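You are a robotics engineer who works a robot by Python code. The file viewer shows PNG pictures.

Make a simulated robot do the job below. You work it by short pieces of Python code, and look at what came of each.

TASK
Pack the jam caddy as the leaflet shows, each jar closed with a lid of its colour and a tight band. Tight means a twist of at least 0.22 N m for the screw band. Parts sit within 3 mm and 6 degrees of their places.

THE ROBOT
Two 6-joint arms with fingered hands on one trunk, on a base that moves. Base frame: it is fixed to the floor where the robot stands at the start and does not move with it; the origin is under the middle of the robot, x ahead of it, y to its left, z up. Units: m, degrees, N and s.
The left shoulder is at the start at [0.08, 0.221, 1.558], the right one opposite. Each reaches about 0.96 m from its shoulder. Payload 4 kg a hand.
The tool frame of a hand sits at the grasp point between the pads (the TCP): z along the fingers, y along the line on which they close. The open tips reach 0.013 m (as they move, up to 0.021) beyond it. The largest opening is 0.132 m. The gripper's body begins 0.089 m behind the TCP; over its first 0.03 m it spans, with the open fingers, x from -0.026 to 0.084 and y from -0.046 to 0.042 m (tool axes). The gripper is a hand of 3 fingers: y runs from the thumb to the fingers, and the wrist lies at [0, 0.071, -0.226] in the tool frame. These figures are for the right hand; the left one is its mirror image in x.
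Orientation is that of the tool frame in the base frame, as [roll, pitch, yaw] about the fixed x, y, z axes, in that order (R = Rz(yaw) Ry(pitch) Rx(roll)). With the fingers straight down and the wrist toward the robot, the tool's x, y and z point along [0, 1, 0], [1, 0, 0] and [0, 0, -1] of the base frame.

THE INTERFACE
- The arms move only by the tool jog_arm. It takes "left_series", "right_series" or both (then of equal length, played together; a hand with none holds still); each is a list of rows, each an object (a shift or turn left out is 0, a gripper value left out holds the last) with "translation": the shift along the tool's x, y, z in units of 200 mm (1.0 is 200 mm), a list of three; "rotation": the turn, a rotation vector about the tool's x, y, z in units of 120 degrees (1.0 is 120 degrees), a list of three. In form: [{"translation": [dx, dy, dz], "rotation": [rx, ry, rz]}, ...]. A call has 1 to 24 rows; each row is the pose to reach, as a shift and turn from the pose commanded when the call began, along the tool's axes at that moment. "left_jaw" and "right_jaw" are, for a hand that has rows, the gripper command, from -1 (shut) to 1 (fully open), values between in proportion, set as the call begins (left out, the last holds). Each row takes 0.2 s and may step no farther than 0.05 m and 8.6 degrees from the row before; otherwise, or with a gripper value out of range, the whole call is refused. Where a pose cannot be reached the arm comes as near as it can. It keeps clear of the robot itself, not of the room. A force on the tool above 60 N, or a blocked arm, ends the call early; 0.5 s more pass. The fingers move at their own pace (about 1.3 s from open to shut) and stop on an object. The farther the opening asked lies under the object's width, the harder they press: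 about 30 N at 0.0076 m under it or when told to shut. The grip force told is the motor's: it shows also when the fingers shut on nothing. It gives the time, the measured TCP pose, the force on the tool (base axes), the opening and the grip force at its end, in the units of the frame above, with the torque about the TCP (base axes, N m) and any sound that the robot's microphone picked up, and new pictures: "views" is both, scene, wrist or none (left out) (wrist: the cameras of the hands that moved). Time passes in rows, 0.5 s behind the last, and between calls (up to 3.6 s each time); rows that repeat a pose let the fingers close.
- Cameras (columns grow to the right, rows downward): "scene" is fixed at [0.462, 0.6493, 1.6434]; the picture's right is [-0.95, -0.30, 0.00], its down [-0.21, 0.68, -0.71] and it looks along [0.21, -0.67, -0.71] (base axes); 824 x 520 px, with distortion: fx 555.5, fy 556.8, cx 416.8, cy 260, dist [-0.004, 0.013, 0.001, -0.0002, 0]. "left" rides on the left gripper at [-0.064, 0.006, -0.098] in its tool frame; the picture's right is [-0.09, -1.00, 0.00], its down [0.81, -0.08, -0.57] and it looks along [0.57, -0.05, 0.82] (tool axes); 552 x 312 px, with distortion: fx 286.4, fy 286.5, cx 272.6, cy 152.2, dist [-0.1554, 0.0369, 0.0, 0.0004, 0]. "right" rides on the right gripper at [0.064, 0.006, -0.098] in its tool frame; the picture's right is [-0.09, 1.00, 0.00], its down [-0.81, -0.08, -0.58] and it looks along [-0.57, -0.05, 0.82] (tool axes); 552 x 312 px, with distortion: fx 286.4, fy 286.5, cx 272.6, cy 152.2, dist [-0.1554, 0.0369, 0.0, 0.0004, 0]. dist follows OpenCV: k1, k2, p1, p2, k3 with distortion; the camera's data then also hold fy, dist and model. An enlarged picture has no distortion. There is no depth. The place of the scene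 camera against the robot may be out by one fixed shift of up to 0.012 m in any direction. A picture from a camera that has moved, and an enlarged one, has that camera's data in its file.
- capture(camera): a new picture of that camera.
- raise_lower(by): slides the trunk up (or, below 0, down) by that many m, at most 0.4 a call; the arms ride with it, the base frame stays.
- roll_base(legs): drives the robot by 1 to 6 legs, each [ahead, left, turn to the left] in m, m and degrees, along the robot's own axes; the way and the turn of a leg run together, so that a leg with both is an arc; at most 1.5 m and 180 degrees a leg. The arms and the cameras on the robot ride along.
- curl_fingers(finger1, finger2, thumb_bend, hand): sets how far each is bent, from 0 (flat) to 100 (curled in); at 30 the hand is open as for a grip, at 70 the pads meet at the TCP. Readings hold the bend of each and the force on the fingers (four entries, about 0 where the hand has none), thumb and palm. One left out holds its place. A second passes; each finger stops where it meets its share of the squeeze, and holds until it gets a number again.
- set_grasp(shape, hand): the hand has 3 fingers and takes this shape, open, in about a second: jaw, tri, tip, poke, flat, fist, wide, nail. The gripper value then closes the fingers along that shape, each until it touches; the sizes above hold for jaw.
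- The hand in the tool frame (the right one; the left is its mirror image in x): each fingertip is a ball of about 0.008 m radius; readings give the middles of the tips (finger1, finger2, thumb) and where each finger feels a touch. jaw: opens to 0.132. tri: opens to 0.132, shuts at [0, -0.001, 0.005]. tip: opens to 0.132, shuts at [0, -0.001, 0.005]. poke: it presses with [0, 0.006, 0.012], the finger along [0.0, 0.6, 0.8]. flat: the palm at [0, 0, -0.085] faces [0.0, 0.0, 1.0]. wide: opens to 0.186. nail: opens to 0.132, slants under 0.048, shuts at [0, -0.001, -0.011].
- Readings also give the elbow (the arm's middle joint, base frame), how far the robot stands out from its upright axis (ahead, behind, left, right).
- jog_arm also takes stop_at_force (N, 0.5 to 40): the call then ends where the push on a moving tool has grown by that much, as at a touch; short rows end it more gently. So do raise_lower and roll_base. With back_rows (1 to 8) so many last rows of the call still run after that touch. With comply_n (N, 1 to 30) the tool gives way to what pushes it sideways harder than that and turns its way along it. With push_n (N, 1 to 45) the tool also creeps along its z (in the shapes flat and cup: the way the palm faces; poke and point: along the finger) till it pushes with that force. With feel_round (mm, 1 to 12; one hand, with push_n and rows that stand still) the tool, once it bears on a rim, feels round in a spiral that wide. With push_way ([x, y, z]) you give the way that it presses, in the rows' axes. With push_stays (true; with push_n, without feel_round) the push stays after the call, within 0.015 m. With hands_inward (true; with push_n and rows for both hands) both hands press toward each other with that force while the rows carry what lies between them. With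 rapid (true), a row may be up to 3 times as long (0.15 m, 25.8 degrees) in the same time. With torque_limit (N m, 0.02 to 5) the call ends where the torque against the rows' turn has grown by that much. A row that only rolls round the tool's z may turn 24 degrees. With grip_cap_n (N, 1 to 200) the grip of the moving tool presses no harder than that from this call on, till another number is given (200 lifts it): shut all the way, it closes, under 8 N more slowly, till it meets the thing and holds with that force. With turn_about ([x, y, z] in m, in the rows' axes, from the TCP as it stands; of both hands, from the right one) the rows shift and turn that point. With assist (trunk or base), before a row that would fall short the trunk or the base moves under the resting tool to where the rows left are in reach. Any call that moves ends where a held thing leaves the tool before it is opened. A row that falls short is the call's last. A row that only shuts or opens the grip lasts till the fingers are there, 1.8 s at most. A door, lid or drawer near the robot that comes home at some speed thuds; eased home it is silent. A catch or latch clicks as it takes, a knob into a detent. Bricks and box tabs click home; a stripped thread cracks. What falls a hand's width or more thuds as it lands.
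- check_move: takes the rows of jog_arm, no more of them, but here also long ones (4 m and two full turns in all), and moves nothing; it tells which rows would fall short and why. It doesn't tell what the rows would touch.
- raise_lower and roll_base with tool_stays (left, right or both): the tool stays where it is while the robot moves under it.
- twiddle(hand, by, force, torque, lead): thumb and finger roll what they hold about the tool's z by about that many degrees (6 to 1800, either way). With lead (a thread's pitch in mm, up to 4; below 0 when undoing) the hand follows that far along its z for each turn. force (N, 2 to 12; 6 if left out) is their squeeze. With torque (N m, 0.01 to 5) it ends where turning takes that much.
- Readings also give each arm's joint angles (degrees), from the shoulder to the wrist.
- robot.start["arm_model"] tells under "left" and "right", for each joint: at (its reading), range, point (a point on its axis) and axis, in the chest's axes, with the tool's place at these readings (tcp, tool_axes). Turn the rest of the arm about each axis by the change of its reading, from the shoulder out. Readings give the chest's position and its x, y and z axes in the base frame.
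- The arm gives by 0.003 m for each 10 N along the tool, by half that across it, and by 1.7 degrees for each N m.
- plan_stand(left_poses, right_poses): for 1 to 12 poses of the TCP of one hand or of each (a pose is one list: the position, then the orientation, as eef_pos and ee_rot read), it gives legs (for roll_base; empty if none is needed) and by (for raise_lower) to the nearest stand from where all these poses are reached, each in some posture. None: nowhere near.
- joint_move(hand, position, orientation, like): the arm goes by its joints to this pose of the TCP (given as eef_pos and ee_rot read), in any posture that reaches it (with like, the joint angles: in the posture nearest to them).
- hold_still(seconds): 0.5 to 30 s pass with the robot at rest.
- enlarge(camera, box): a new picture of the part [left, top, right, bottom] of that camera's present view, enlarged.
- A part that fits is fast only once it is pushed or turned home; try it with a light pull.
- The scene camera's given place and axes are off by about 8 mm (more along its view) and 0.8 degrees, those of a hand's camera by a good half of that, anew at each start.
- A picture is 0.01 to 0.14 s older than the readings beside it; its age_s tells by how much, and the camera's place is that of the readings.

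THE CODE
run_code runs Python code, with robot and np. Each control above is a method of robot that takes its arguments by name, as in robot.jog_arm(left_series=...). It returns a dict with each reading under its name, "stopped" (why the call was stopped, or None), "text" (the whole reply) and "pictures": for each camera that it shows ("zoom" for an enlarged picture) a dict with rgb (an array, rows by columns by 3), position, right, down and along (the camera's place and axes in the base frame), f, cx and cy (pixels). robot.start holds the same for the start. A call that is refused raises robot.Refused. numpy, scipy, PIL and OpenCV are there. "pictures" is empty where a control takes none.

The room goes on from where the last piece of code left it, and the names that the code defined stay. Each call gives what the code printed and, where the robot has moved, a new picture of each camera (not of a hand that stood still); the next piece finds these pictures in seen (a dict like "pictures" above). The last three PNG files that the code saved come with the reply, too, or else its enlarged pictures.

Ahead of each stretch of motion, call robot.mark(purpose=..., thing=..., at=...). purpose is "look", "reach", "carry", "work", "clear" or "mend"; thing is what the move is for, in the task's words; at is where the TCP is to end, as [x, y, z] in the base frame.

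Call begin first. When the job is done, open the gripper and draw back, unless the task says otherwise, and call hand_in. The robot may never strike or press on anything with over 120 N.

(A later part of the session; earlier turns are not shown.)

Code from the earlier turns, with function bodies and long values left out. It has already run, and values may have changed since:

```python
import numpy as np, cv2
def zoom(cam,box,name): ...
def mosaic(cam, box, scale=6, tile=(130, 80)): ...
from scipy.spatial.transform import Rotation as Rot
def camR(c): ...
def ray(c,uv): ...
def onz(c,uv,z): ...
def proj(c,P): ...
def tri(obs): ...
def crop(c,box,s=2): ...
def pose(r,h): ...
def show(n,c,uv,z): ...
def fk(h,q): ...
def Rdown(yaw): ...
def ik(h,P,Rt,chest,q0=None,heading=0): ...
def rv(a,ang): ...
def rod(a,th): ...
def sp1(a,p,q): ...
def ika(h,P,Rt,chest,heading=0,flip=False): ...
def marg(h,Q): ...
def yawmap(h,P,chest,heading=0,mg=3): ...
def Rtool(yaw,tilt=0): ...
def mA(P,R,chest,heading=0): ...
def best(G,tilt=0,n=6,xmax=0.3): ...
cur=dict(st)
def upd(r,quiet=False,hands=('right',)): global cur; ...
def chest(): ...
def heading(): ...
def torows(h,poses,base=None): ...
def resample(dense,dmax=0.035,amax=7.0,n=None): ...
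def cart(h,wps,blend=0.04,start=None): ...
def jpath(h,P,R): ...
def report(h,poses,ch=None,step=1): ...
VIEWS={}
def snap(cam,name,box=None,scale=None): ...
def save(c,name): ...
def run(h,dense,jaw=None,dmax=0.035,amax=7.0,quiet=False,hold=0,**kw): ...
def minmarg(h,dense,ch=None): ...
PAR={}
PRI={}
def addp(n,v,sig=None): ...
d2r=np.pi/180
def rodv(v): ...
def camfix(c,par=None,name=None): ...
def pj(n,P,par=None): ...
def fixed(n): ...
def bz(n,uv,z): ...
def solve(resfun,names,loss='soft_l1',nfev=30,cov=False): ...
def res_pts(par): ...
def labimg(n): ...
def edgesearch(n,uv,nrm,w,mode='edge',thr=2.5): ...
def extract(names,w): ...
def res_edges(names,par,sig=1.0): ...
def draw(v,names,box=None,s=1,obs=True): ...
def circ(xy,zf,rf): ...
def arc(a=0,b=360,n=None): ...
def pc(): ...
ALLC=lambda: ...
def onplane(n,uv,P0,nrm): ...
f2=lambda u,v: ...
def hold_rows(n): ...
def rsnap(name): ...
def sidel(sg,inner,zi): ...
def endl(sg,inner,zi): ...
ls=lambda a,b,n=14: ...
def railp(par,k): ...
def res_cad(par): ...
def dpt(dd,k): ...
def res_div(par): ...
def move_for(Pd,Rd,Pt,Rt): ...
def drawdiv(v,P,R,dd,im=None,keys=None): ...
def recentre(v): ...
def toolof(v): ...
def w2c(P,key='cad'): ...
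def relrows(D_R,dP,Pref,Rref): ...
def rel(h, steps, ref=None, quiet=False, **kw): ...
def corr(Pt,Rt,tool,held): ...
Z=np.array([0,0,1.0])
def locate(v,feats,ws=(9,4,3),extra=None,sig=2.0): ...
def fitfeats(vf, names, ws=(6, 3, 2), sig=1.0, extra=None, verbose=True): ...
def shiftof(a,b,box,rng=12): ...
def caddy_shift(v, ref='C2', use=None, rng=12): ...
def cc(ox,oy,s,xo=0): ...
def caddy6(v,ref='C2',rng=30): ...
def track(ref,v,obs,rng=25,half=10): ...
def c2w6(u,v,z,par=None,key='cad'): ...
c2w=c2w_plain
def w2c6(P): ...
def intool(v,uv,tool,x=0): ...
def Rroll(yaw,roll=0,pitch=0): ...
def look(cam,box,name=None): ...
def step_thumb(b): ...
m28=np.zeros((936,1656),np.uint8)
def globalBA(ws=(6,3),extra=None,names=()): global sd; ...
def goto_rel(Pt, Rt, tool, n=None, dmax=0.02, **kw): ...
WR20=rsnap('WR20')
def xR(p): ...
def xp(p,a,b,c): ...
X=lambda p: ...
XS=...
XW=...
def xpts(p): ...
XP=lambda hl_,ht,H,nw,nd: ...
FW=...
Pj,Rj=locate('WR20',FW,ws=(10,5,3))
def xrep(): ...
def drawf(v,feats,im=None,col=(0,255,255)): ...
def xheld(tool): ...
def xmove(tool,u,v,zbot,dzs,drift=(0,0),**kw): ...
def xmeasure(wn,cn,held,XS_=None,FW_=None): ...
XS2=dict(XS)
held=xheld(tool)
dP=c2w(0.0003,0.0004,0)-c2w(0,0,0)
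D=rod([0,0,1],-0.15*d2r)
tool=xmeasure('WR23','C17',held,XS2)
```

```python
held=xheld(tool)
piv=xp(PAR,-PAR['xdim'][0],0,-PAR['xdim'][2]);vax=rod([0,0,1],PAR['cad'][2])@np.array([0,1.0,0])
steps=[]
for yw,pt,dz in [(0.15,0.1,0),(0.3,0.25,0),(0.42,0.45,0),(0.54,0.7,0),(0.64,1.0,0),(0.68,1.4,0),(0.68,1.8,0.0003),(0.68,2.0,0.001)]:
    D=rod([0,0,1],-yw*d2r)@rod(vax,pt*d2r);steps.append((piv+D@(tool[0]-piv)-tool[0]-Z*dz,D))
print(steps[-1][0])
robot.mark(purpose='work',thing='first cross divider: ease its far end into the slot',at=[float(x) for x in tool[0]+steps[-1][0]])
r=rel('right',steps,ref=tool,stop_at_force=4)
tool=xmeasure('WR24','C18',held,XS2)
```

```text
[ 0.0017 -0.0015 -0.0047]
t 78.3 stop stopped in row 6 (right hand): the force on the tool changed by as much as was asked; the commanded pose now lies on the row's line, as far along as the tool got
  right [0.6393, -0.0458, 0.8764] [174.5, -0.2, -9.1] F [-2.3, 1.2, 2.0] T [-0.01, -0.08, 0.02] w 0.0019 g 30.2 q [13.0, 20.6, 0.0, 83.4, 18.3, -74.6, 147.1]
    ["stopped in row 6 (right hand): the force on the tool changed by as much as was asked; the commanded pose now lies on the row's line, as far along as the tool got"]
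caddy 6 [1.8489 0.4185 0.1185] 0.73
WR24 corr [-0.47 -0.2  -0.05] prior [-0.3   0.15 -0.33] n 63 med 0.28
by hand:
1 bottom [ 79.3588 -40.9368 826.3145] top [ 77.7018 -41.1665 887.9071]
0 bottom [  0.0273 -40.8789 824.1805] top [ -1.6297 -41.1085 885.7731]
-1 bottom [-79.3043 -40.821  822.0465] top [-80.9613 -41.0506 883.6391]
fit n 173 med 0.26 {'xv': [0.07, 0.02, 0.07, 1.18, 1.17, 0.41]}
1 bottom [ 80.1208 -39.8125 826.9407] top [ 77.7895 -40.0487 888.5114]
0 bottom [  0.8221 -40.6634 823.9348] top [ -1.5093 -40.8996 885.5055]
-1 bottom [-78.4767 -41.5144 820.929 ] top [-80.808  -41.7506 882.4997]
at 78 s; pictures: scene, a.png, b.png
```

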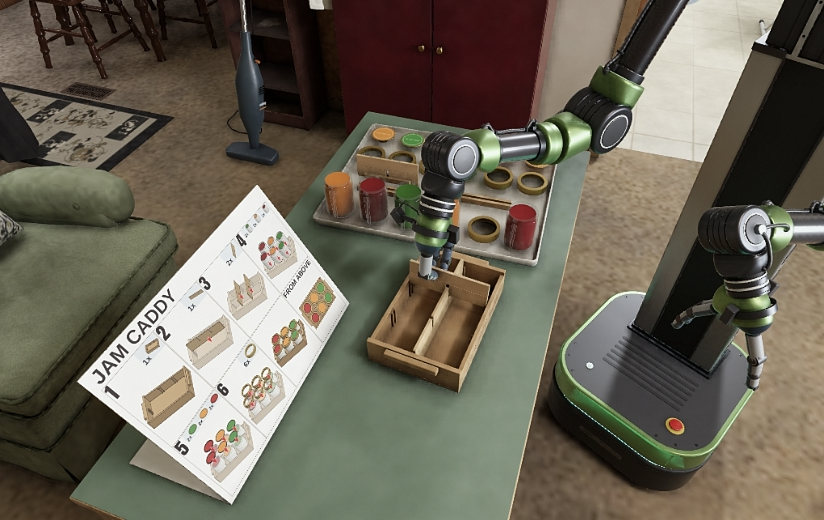

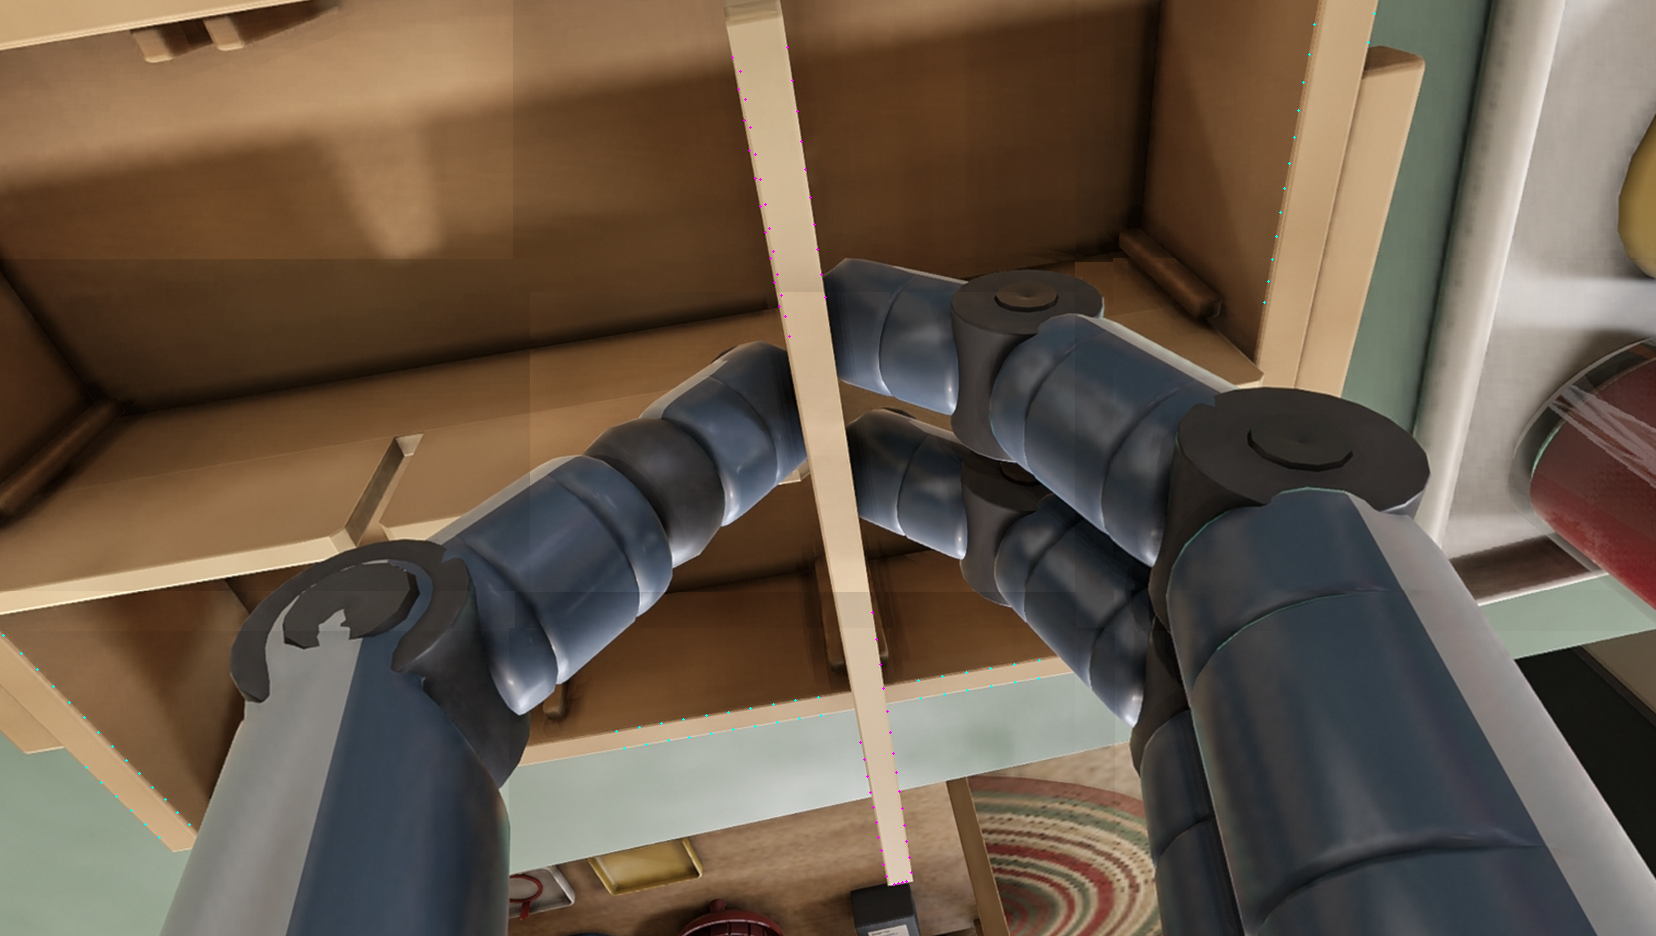

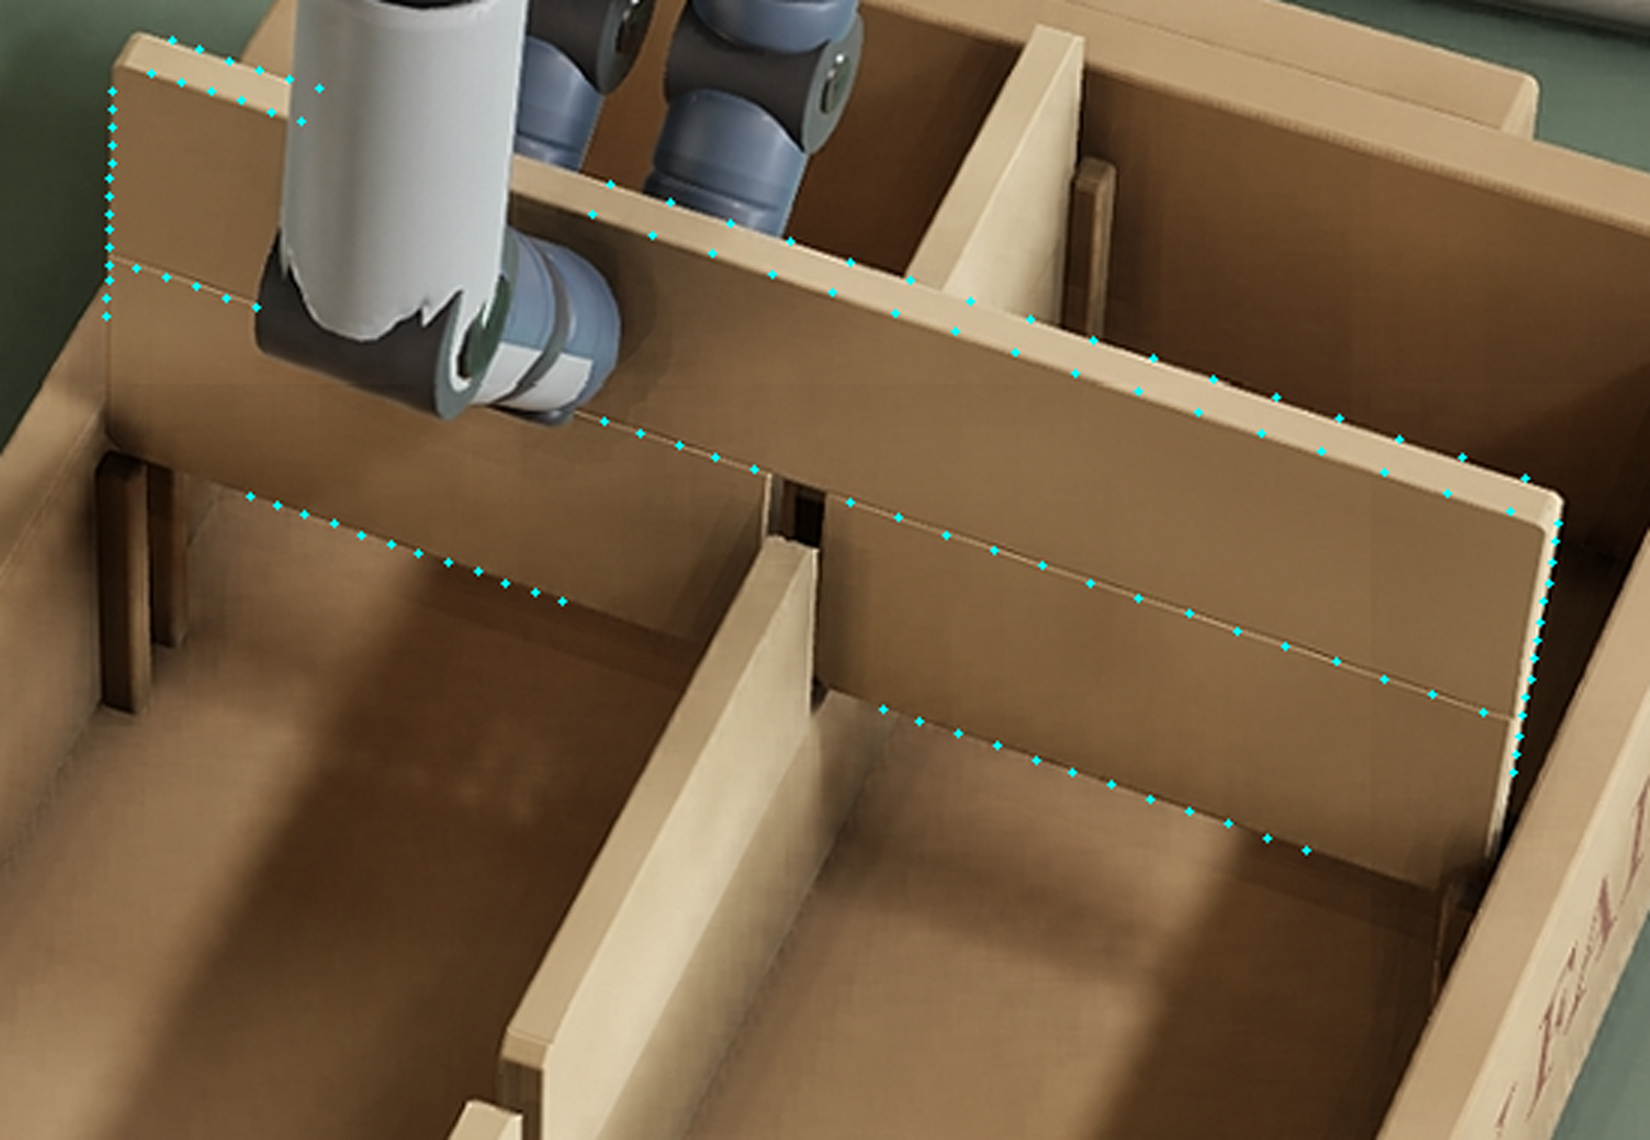

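```python
held=xheld(tool)
dl=c2w(-0.0005,-0.0007,0)-c2w(0,0,0)
robot.mark(purpose='mend',thing='first cross divider: far end caught on a rail',at=[float(x) for x in tool[0]+dl+Z*0.002])
r=rel('right',[(Z*0.001+dl*0.3,np.eye(3)),(Z*0.0017+dl*0.7,np.eye(3)),(Z*0.0019+dl,np.eye(3))],ref=tool)
tool=xmeasure('WR25','C19',held,XS2)
u=pj('C19',c2w(0.078,-0.0412,0.8265)).astype(int);save(cv2.convertScaleAbs(crop(VIEWS['C19'],[u[0]-40,u[1]-50,u[0]+50,u[1]+40],10),alpha=1.5),'c.png')
```

```text
t 79.2 stop None
  right [0.6397, -0.0482, 0.8786] [174.3, 0.3, -8.8] F [0.0, 2.6, -0.9] T [0.08, -0.01, 0.0] w 0.0018 g 29.9 q [13.2, 20.6, 0.0, 83.7, 18.6, -75.2, 147.2]
caddy 6 [1.8545 0.4032 0.117 ] 0.76
WR25 corr [ 0.35  0.45 -0.21] prior [0.27 0.22 0.08] n 64 med 0.28
by hand:
1 bottom [ 79.9752 -41.495  827.6792] top [ 78.1799 -41.5587 889.2683]
0 bottom [  0.6562 -42.5869 825.366 ] top [ -1.1391 -42.6506 886.955 ]
-1 bottom [-78.6628 -43.6788 823.0527] top [-80.4581 -43.7425 884.6418]
fit n 176 med 0.22 {'xv': [0.07, 0.03, 0.06, 0.82, 1.1, 0.41]}
1 bottom [ 79.2842 -41.6052 826.8669] top [ 77.9673 -42.0176 888.4667]
0 bottom [ -0.0577 -41.7702 825.1695] top [ -1.3746 -42.1826 886.7694]
-1 bottom [-79.3996 -41.9351 823.4722] top [-80.7165 -42.3476 885.072 ]
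at 79 s; pictures: scene, a.png, b.png, c.png
```

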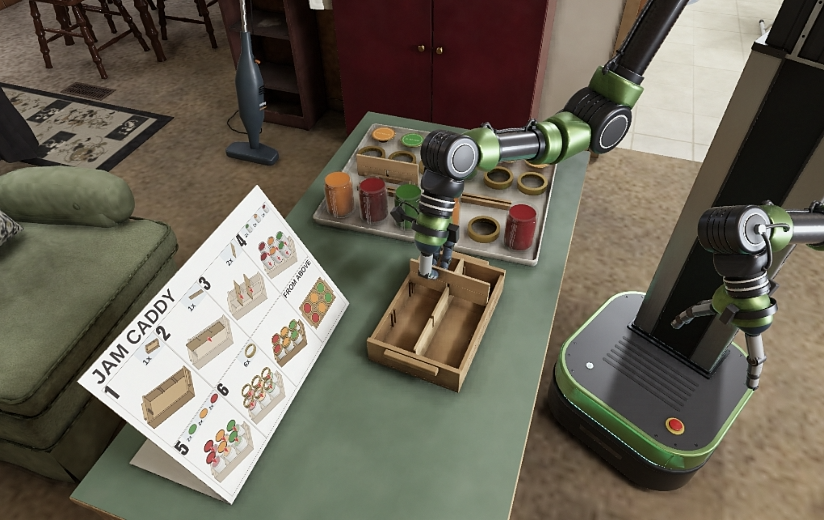

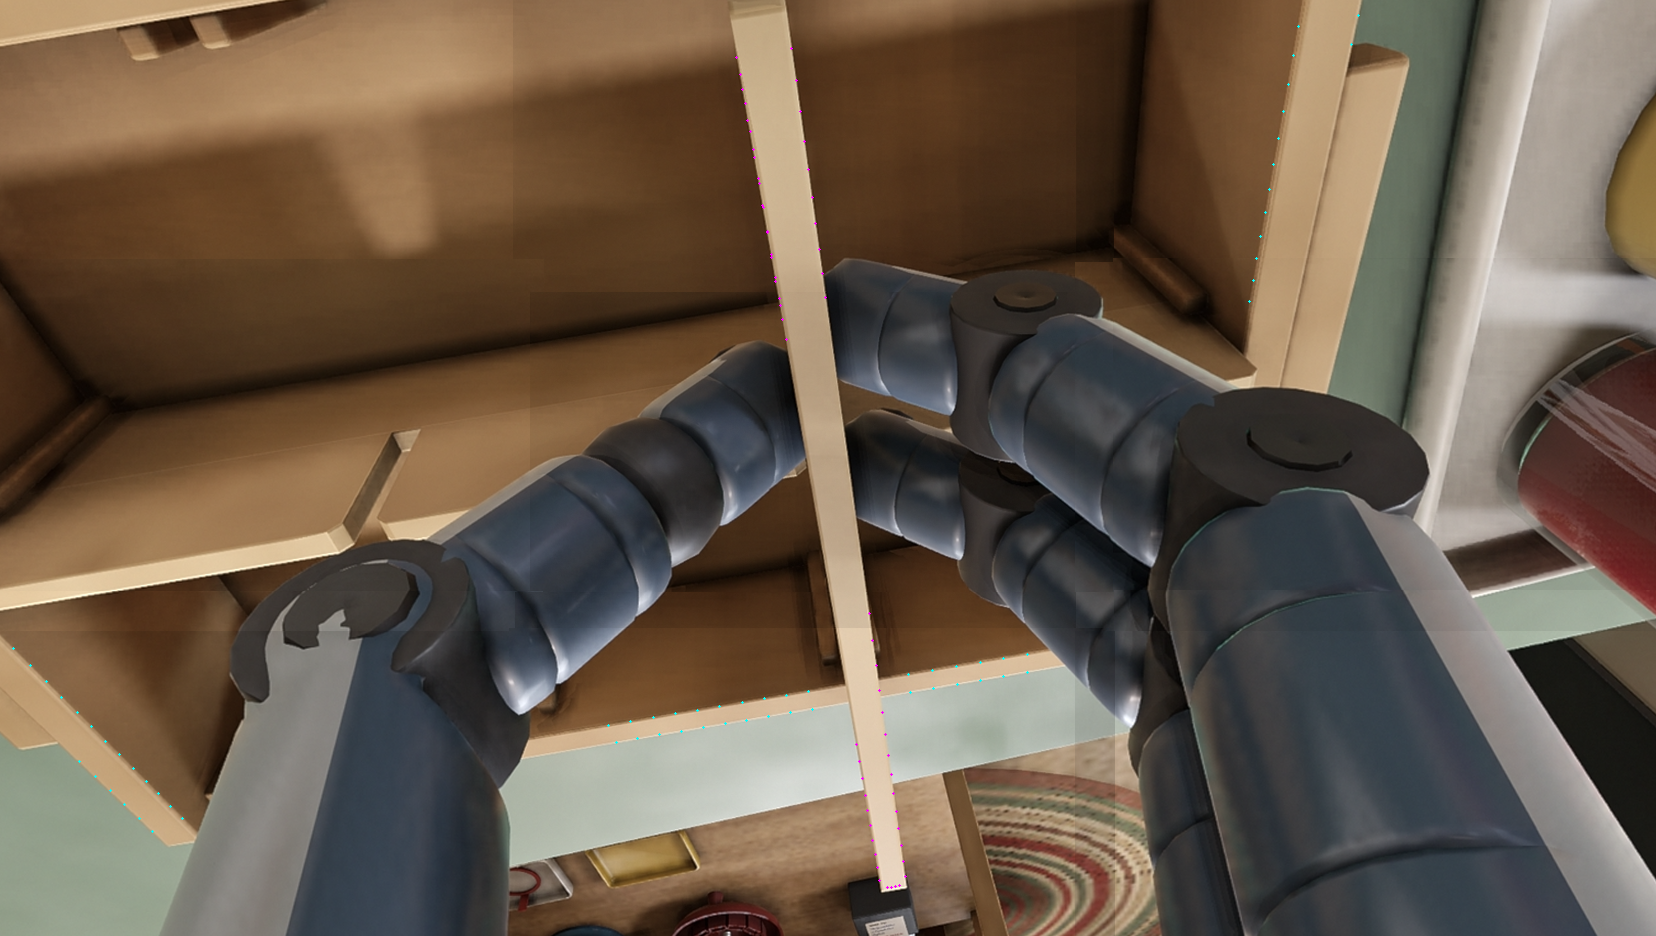

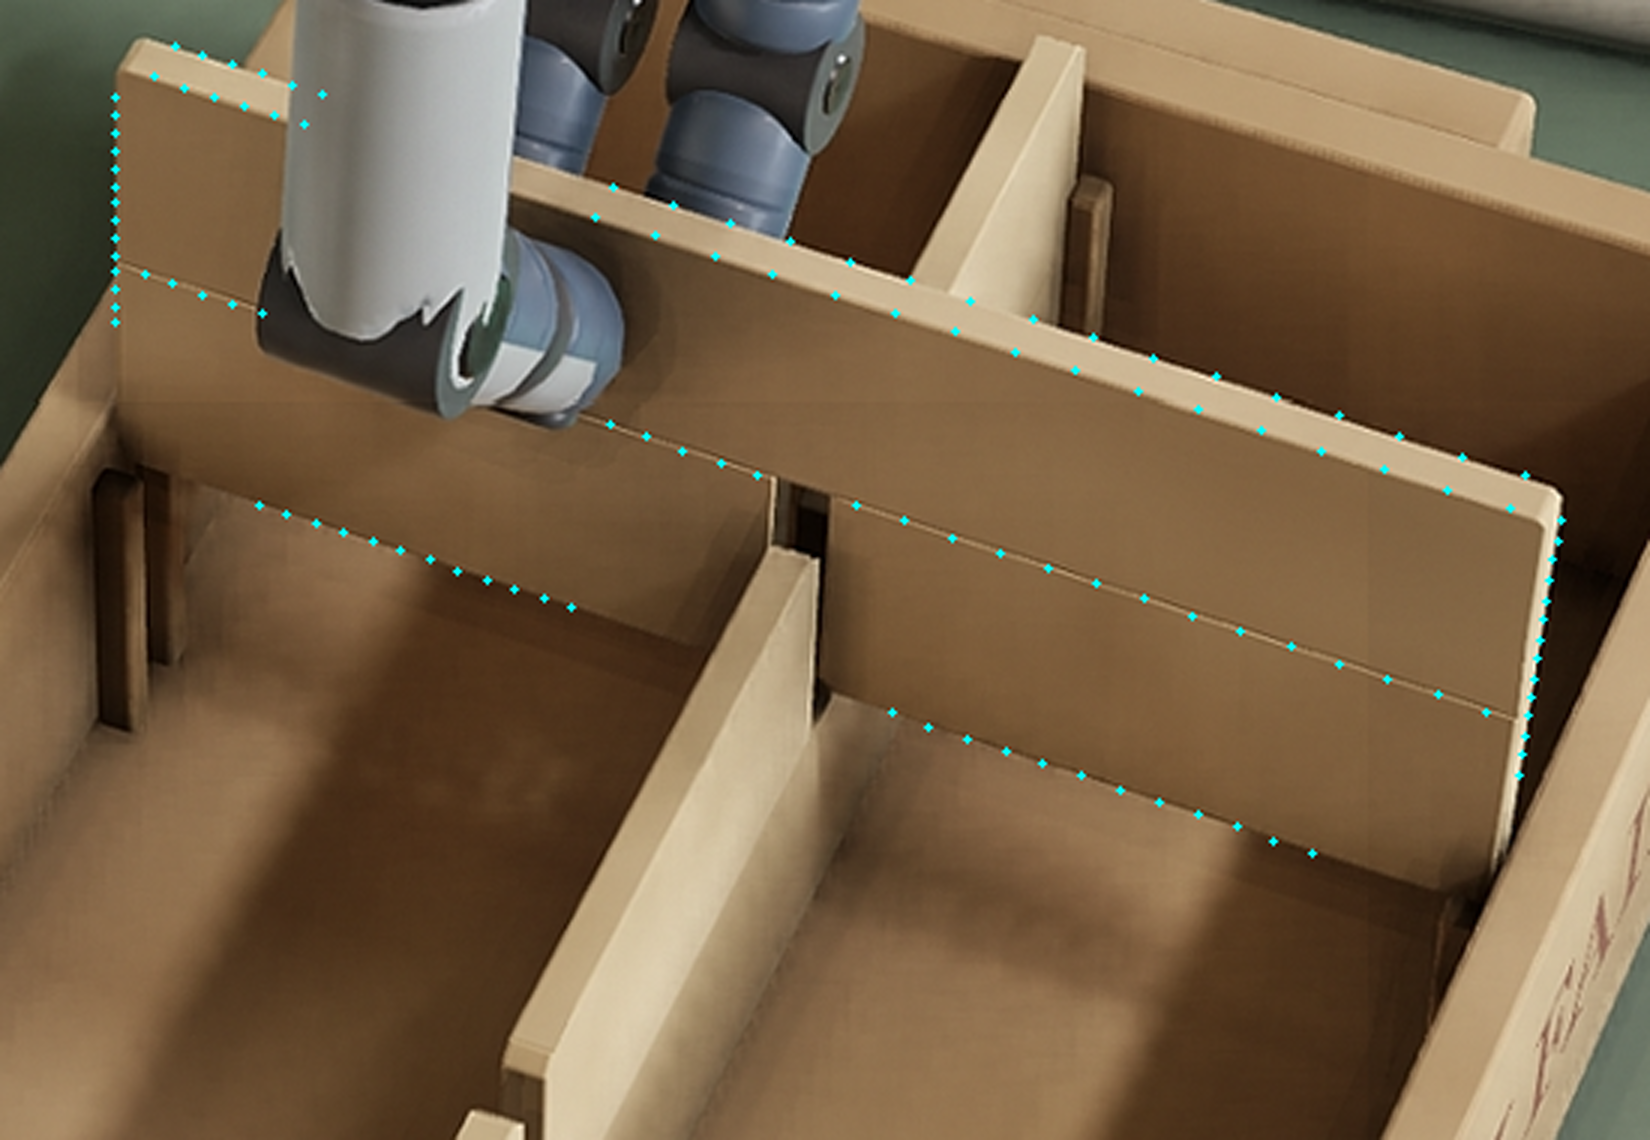

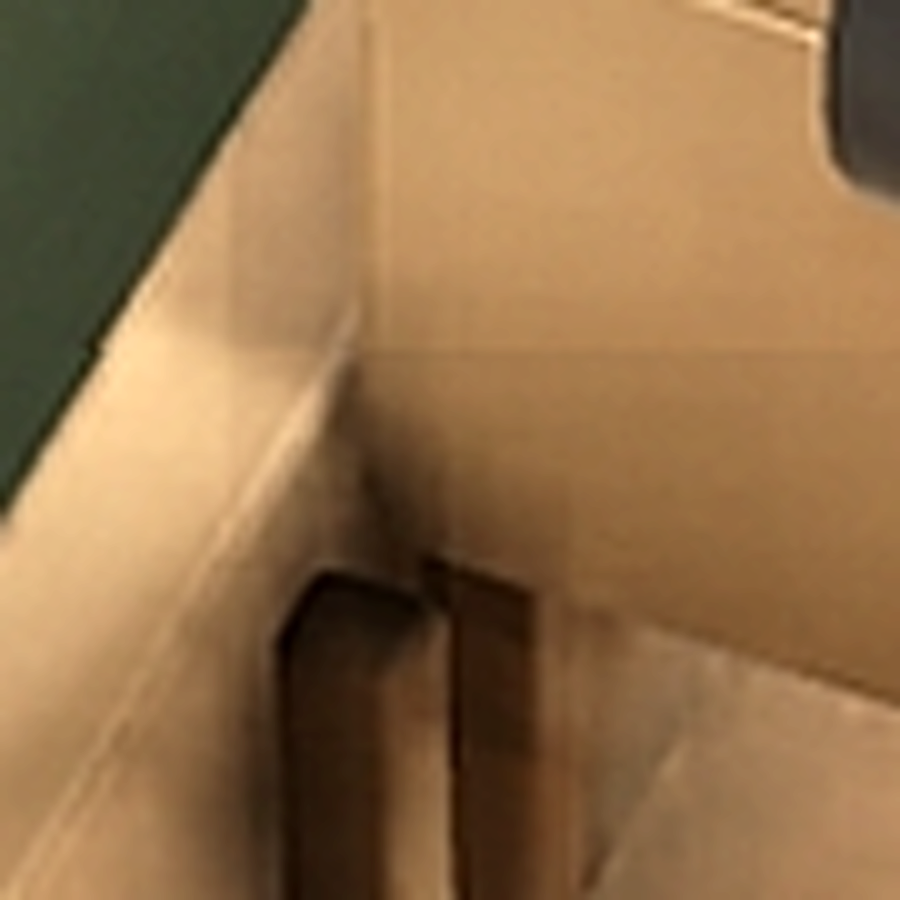

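```python
held=xheld(tool)
ctr=xp(PAR,0,0,-PAR['xdim'][2]);steps=[]
for pt,dv,dz in [(0.2,0,0.0005),(0.4,0,0.0012),(0.7,0.0001,0.002),(1.0,0.0003,0.003),(1.2,0.0005,0.0042),(1.2,0.0006,0.0055),(1.2,0.0006,0.007),(1.2,0.0006,0.0085),(1.2,0.0006,0.010),(1.2,0.0006,0.0115),(1.2,0.0006,0.013)]:
    D=rod(vax,pt*d2r);steps.append((ctr+D@(tool[0]-ctr)-tool[0]-Z*dz+vax*dv,D))
robot.mark(purpose='carry',thing='first cross divider: down into both slots',at=[float(tool[0][0]),float(tool[0][1]),0.84])
r=rel('right',steps,ref=tool,stop_at_force=4.5)
XS3={k:XS2[k] for k in('xtB','xtF','xm')};XS3['xeF']=ls(-0.028,-0.004);XS3['xeN']=ls(-0.028,-0.004);XS3['xm']=np.r_[ls(0.062,0.074,5),ls(-0.07,-0.01,14)]
tool=xmeasure('WR26','C20',held,XS3)
```

```text
t 81.8 stop None
  right [0.6406, -0.047, 0.865] [174.6, 1.4, -8.9] F [0.8, -0.5, -0.2] T [0.05, -0.03, 0.0] w 0.0018 g 29.6 q [13.8, 20.9, 0.0, 81.2, 20.0, -73.6, 146.3]
caddy 6 [1.83   0.3629 0.1107] 0.8
WR26 corr [-0.38 -0.5  -0.56] prior [-0.2   0.06 -0.74] n 64 med 0.25
by hand:
1 bottom [ 79.3381 -41.0166 813.5826] top [ 79.2003 -41.6504 875.1945]
0 bottom [ -0.022  -41.029  813.4051] top [ -0.1597 -41.6628 875.017 ]
-1 bottom [-79.382  -41.0413 813.2276] top [-79.5198 -41.6751 874.8394]
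fit n 146 med 0.19 {'xv': [0.07, 0.02, 0.08, 0.89, 1.33, 0.39]}
1 bottom [ 79.1185 -40.5449 813.0576] top [ 79.6956 -41.4049 874.6642]
0 bottom [ -0.2383 -40.5707 813.8006] top [  0.3388 -41.4307 875.4072]
-1 bottom [-79.595  -40.5965 814.5436] top [-79.0179 -41.4564 876.1502]
at 82 s; pictures: scene, right, a.png, b.png
```

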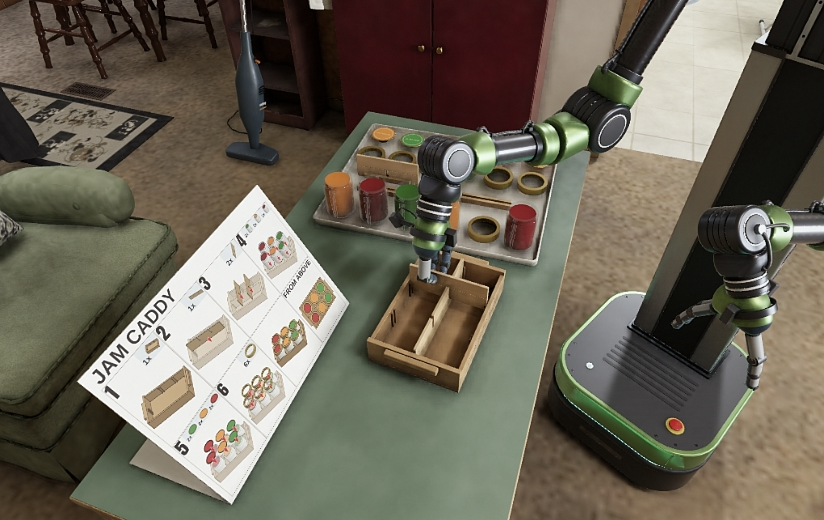

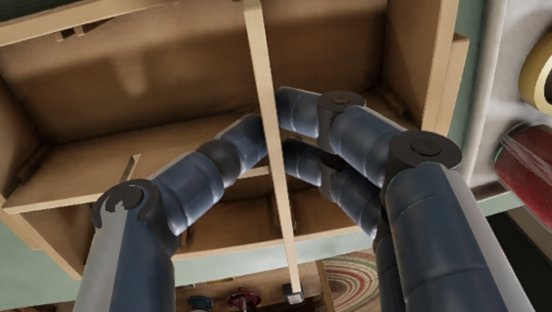

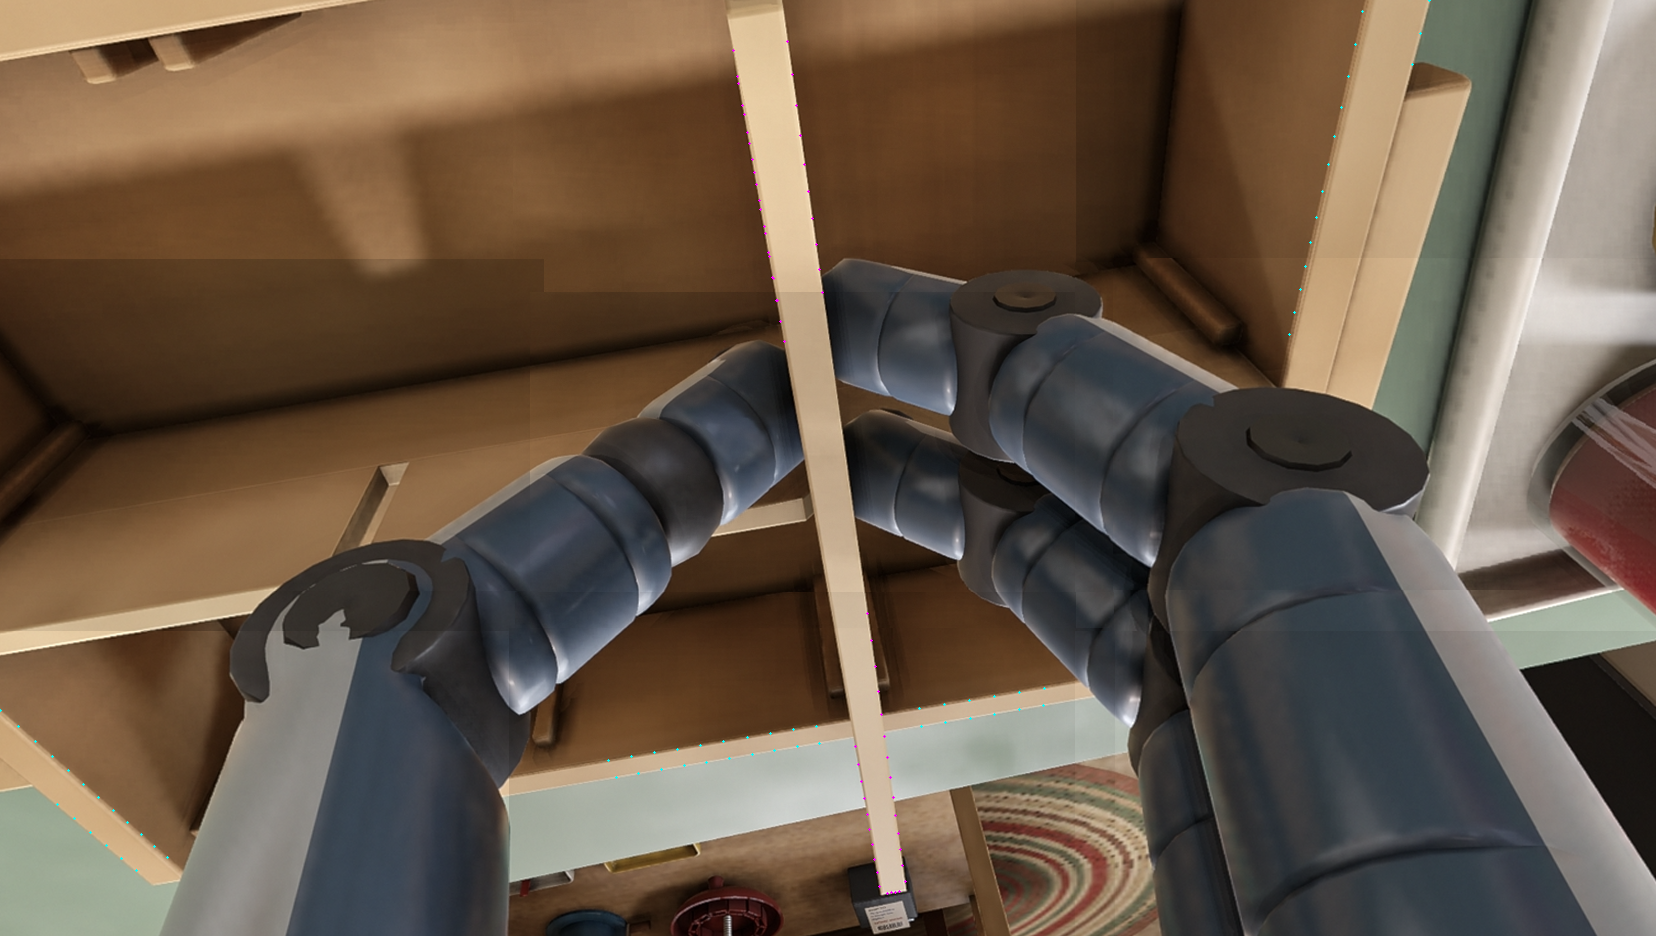

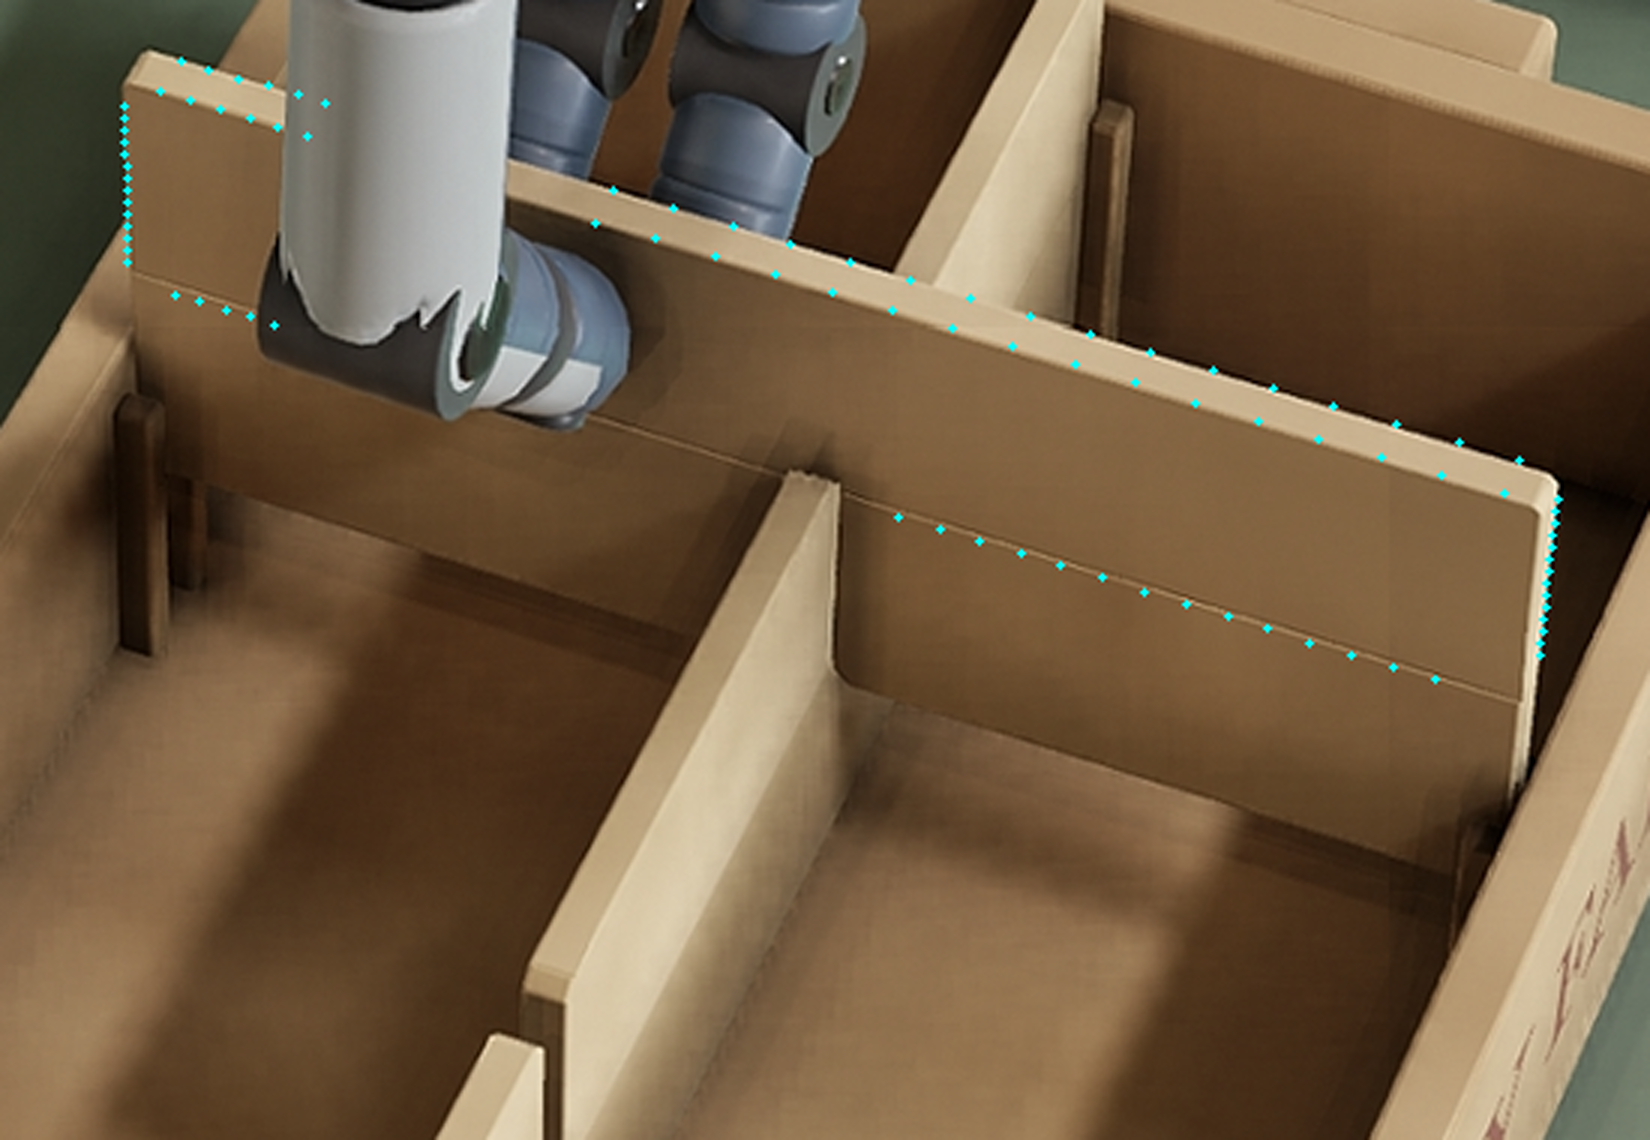

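```python
r=rel('right',[(-Z*dz+c2w(-0.0003,-0.0003,0)-c2w(0,0,0),np.eye(3)) for dz in (0.002,0.005,0.009,0.013,0.017,0.020,0.0225,0.024,0.0253,0.0266,0.0279,0.0292,0.0305)],ref=tool,stop_at_force=5)
C21=snap('scene','C21',[355,205,520,400]);save(crop(C21,[300,250,850,750],3),'a.png')
```

```text
t 85.0 stop stopped in row 13 (right hand): the force on the tool changed by as much as was asked; the commanded pose now lies on the row's line, as far along as the tool got
  right [0.6404, -0.0471, 0.8387] [174.5, 1.3, -8.9] F [-0.5, 1.2, 1.5] T [0.01, -0.02, -0.02] w 0.0024 g 29.9 q [13.7, 20.6, 0.0, 77.2, 20.4, -69.6, 144.8]
    ["stopped in row 13 (right hand): the force on the tool changed by as much as was asked; the commanded pose now lies on the row's line, as far along as the tool got"]
at 85 s; pictures: scene, right, a.png
```

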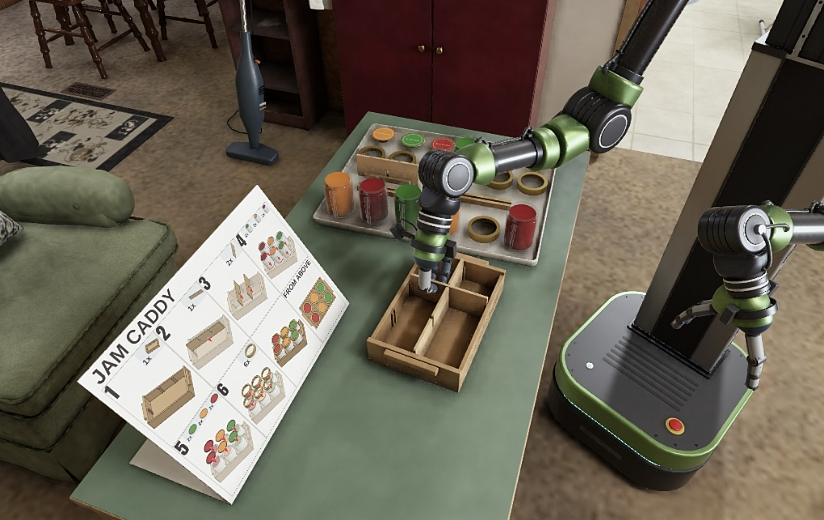

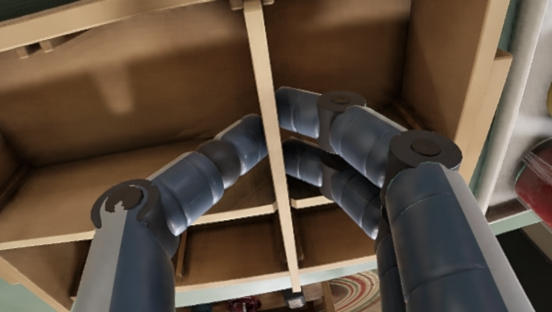

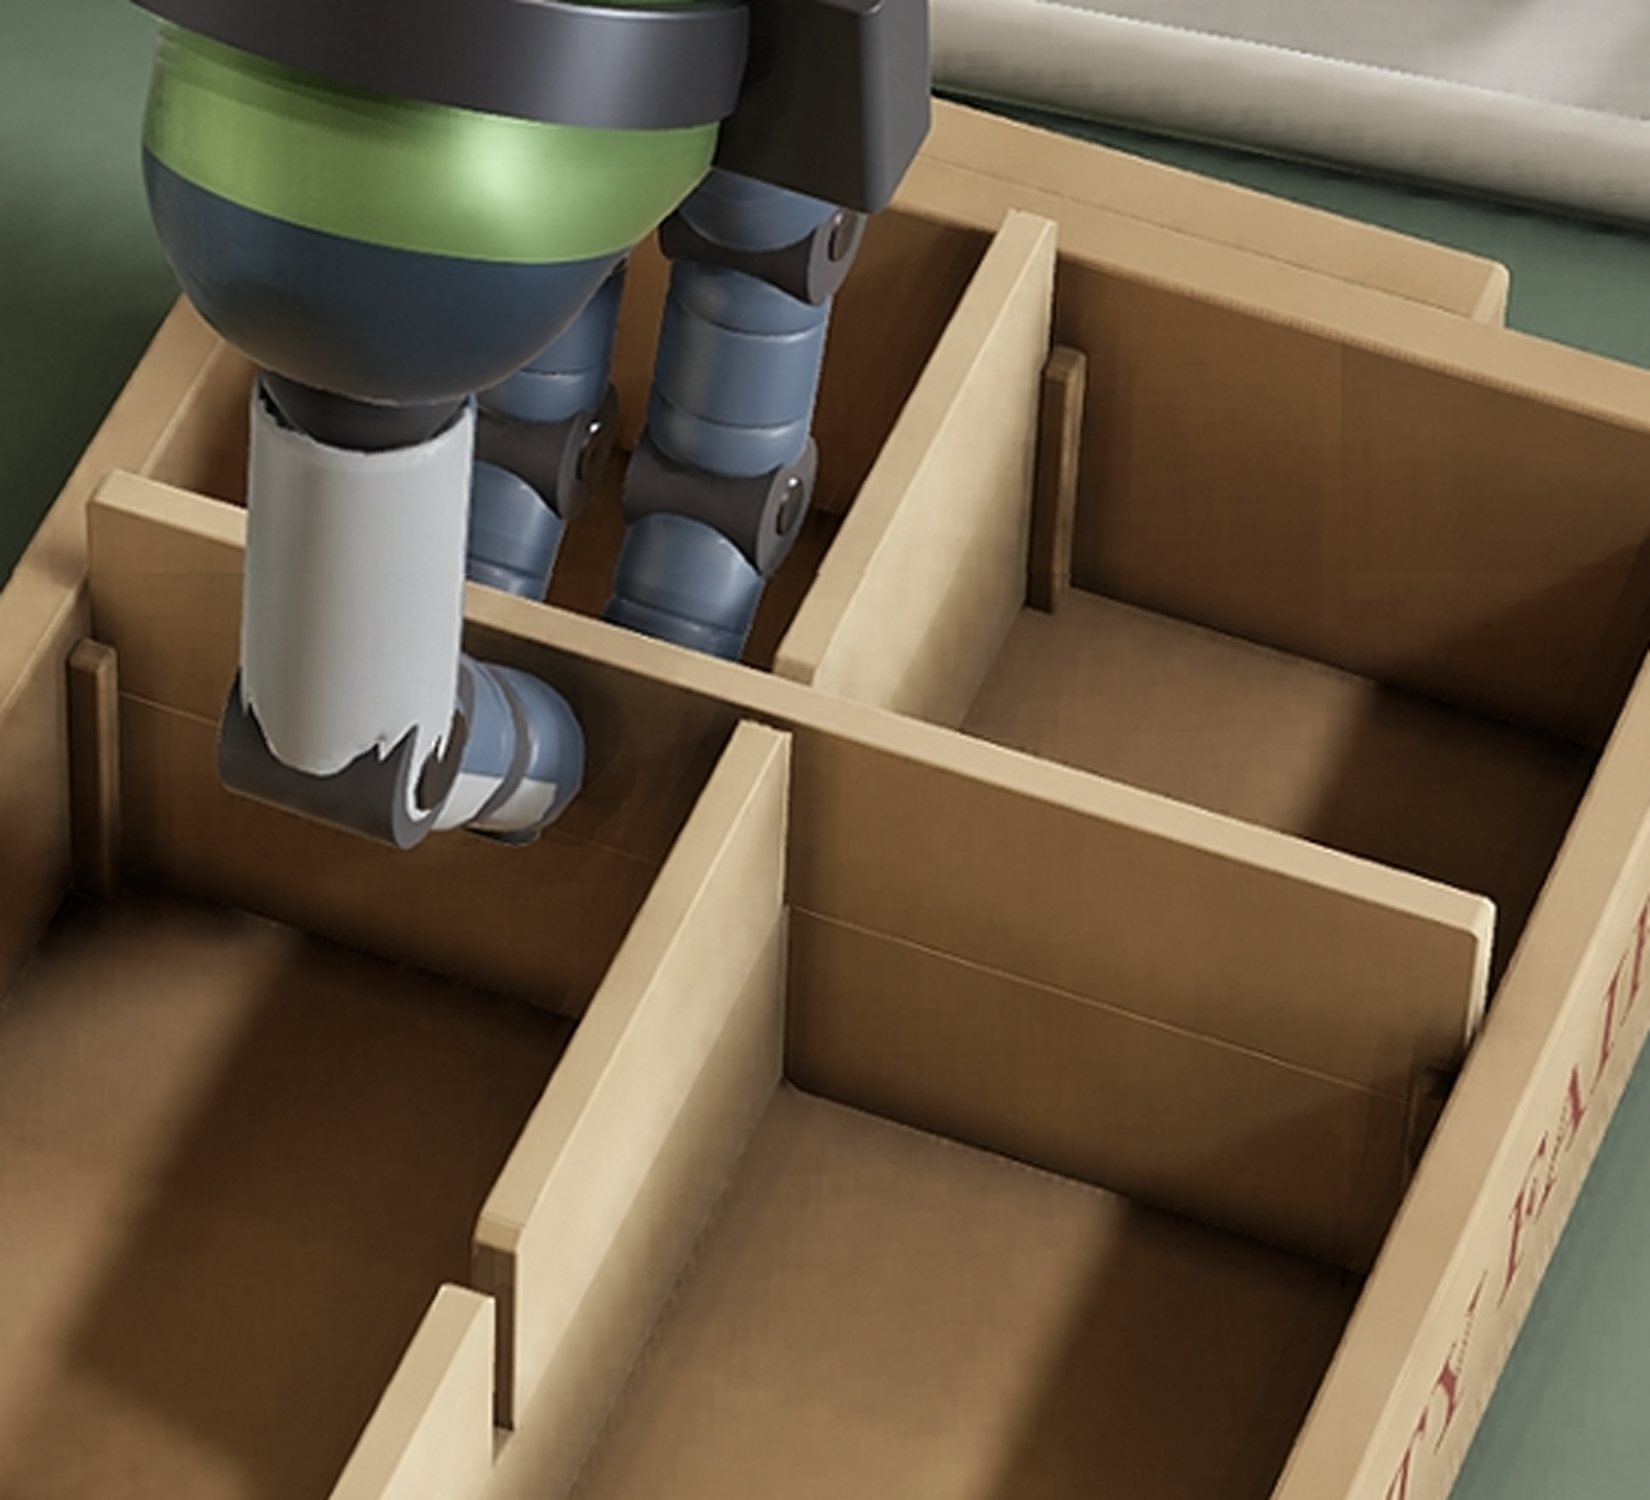

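```python
P0,R0=pose(cur,'right')
robot.mark(purpose='clear',thing='first cross divider',at=[float(P0[0]),float(P0[1]),0.88])
r=upd(robot.jog_arm(right_series=hold_rows(1),right_jaw=-0.6))
d=cart('right',[((P0[0],P0[1],0.885),R0),((0.72,-0.16,0.925),Rdown(-4)),((0.885,-0.385,0.925),Rdown(0.5)),((0.8895,-0.3957,0.872),Rdown(0.5))],blend=0.03);print(minmarg('right',d))
robot.mark(purpose='reach',thing='second cross divider',at=[0.8895,-0.3957,0.8395])
r=run('right',d)
WR27=rsnap('WR27');WR27['mask']=m28
tool=locate('WR27',{f:arc(0,360,48) for f in('b1o','b1i','b2o','b2i','l2w')})
print(tool[0]);save(drawf('WR27',{f:arc(0,360,48) for f in('b1o','b1i','b2o','b2i','l2w')}),'a.png')
```

```text
t 86.3 stop None
  right [0.6405, -0.0475, 0.8384] [174.5, 1.4, -8.9] F [0.7, -0.4, -0.1] T [0.02, 0.01, -0.03] w 0.0271 g 0.1 q [13.7, 20.6, 0.0, 77.1, 20.4, -69.6, 144.8]
17.431724160307823
t 90.1 stop None
  right [0.8884, -0.3979, 0.8713] [179.8, 0.3, 0.2] F [0.6, 0.5, 0.9] T [-0.02, -0.01, 0.0] w 0.0271 g 0.1 q [60.7, 35.9, 0.0, 57.0, 39.9, -92.0, 92.4]
WR27 corr [-0.06  0.43 -0.58] prior [ 0.02  0.24 -0.46] n 83 med 0.24
[ 0.8883 -0.3978  0.8716]
at 90 s; pictures: scene, right, a.png
```

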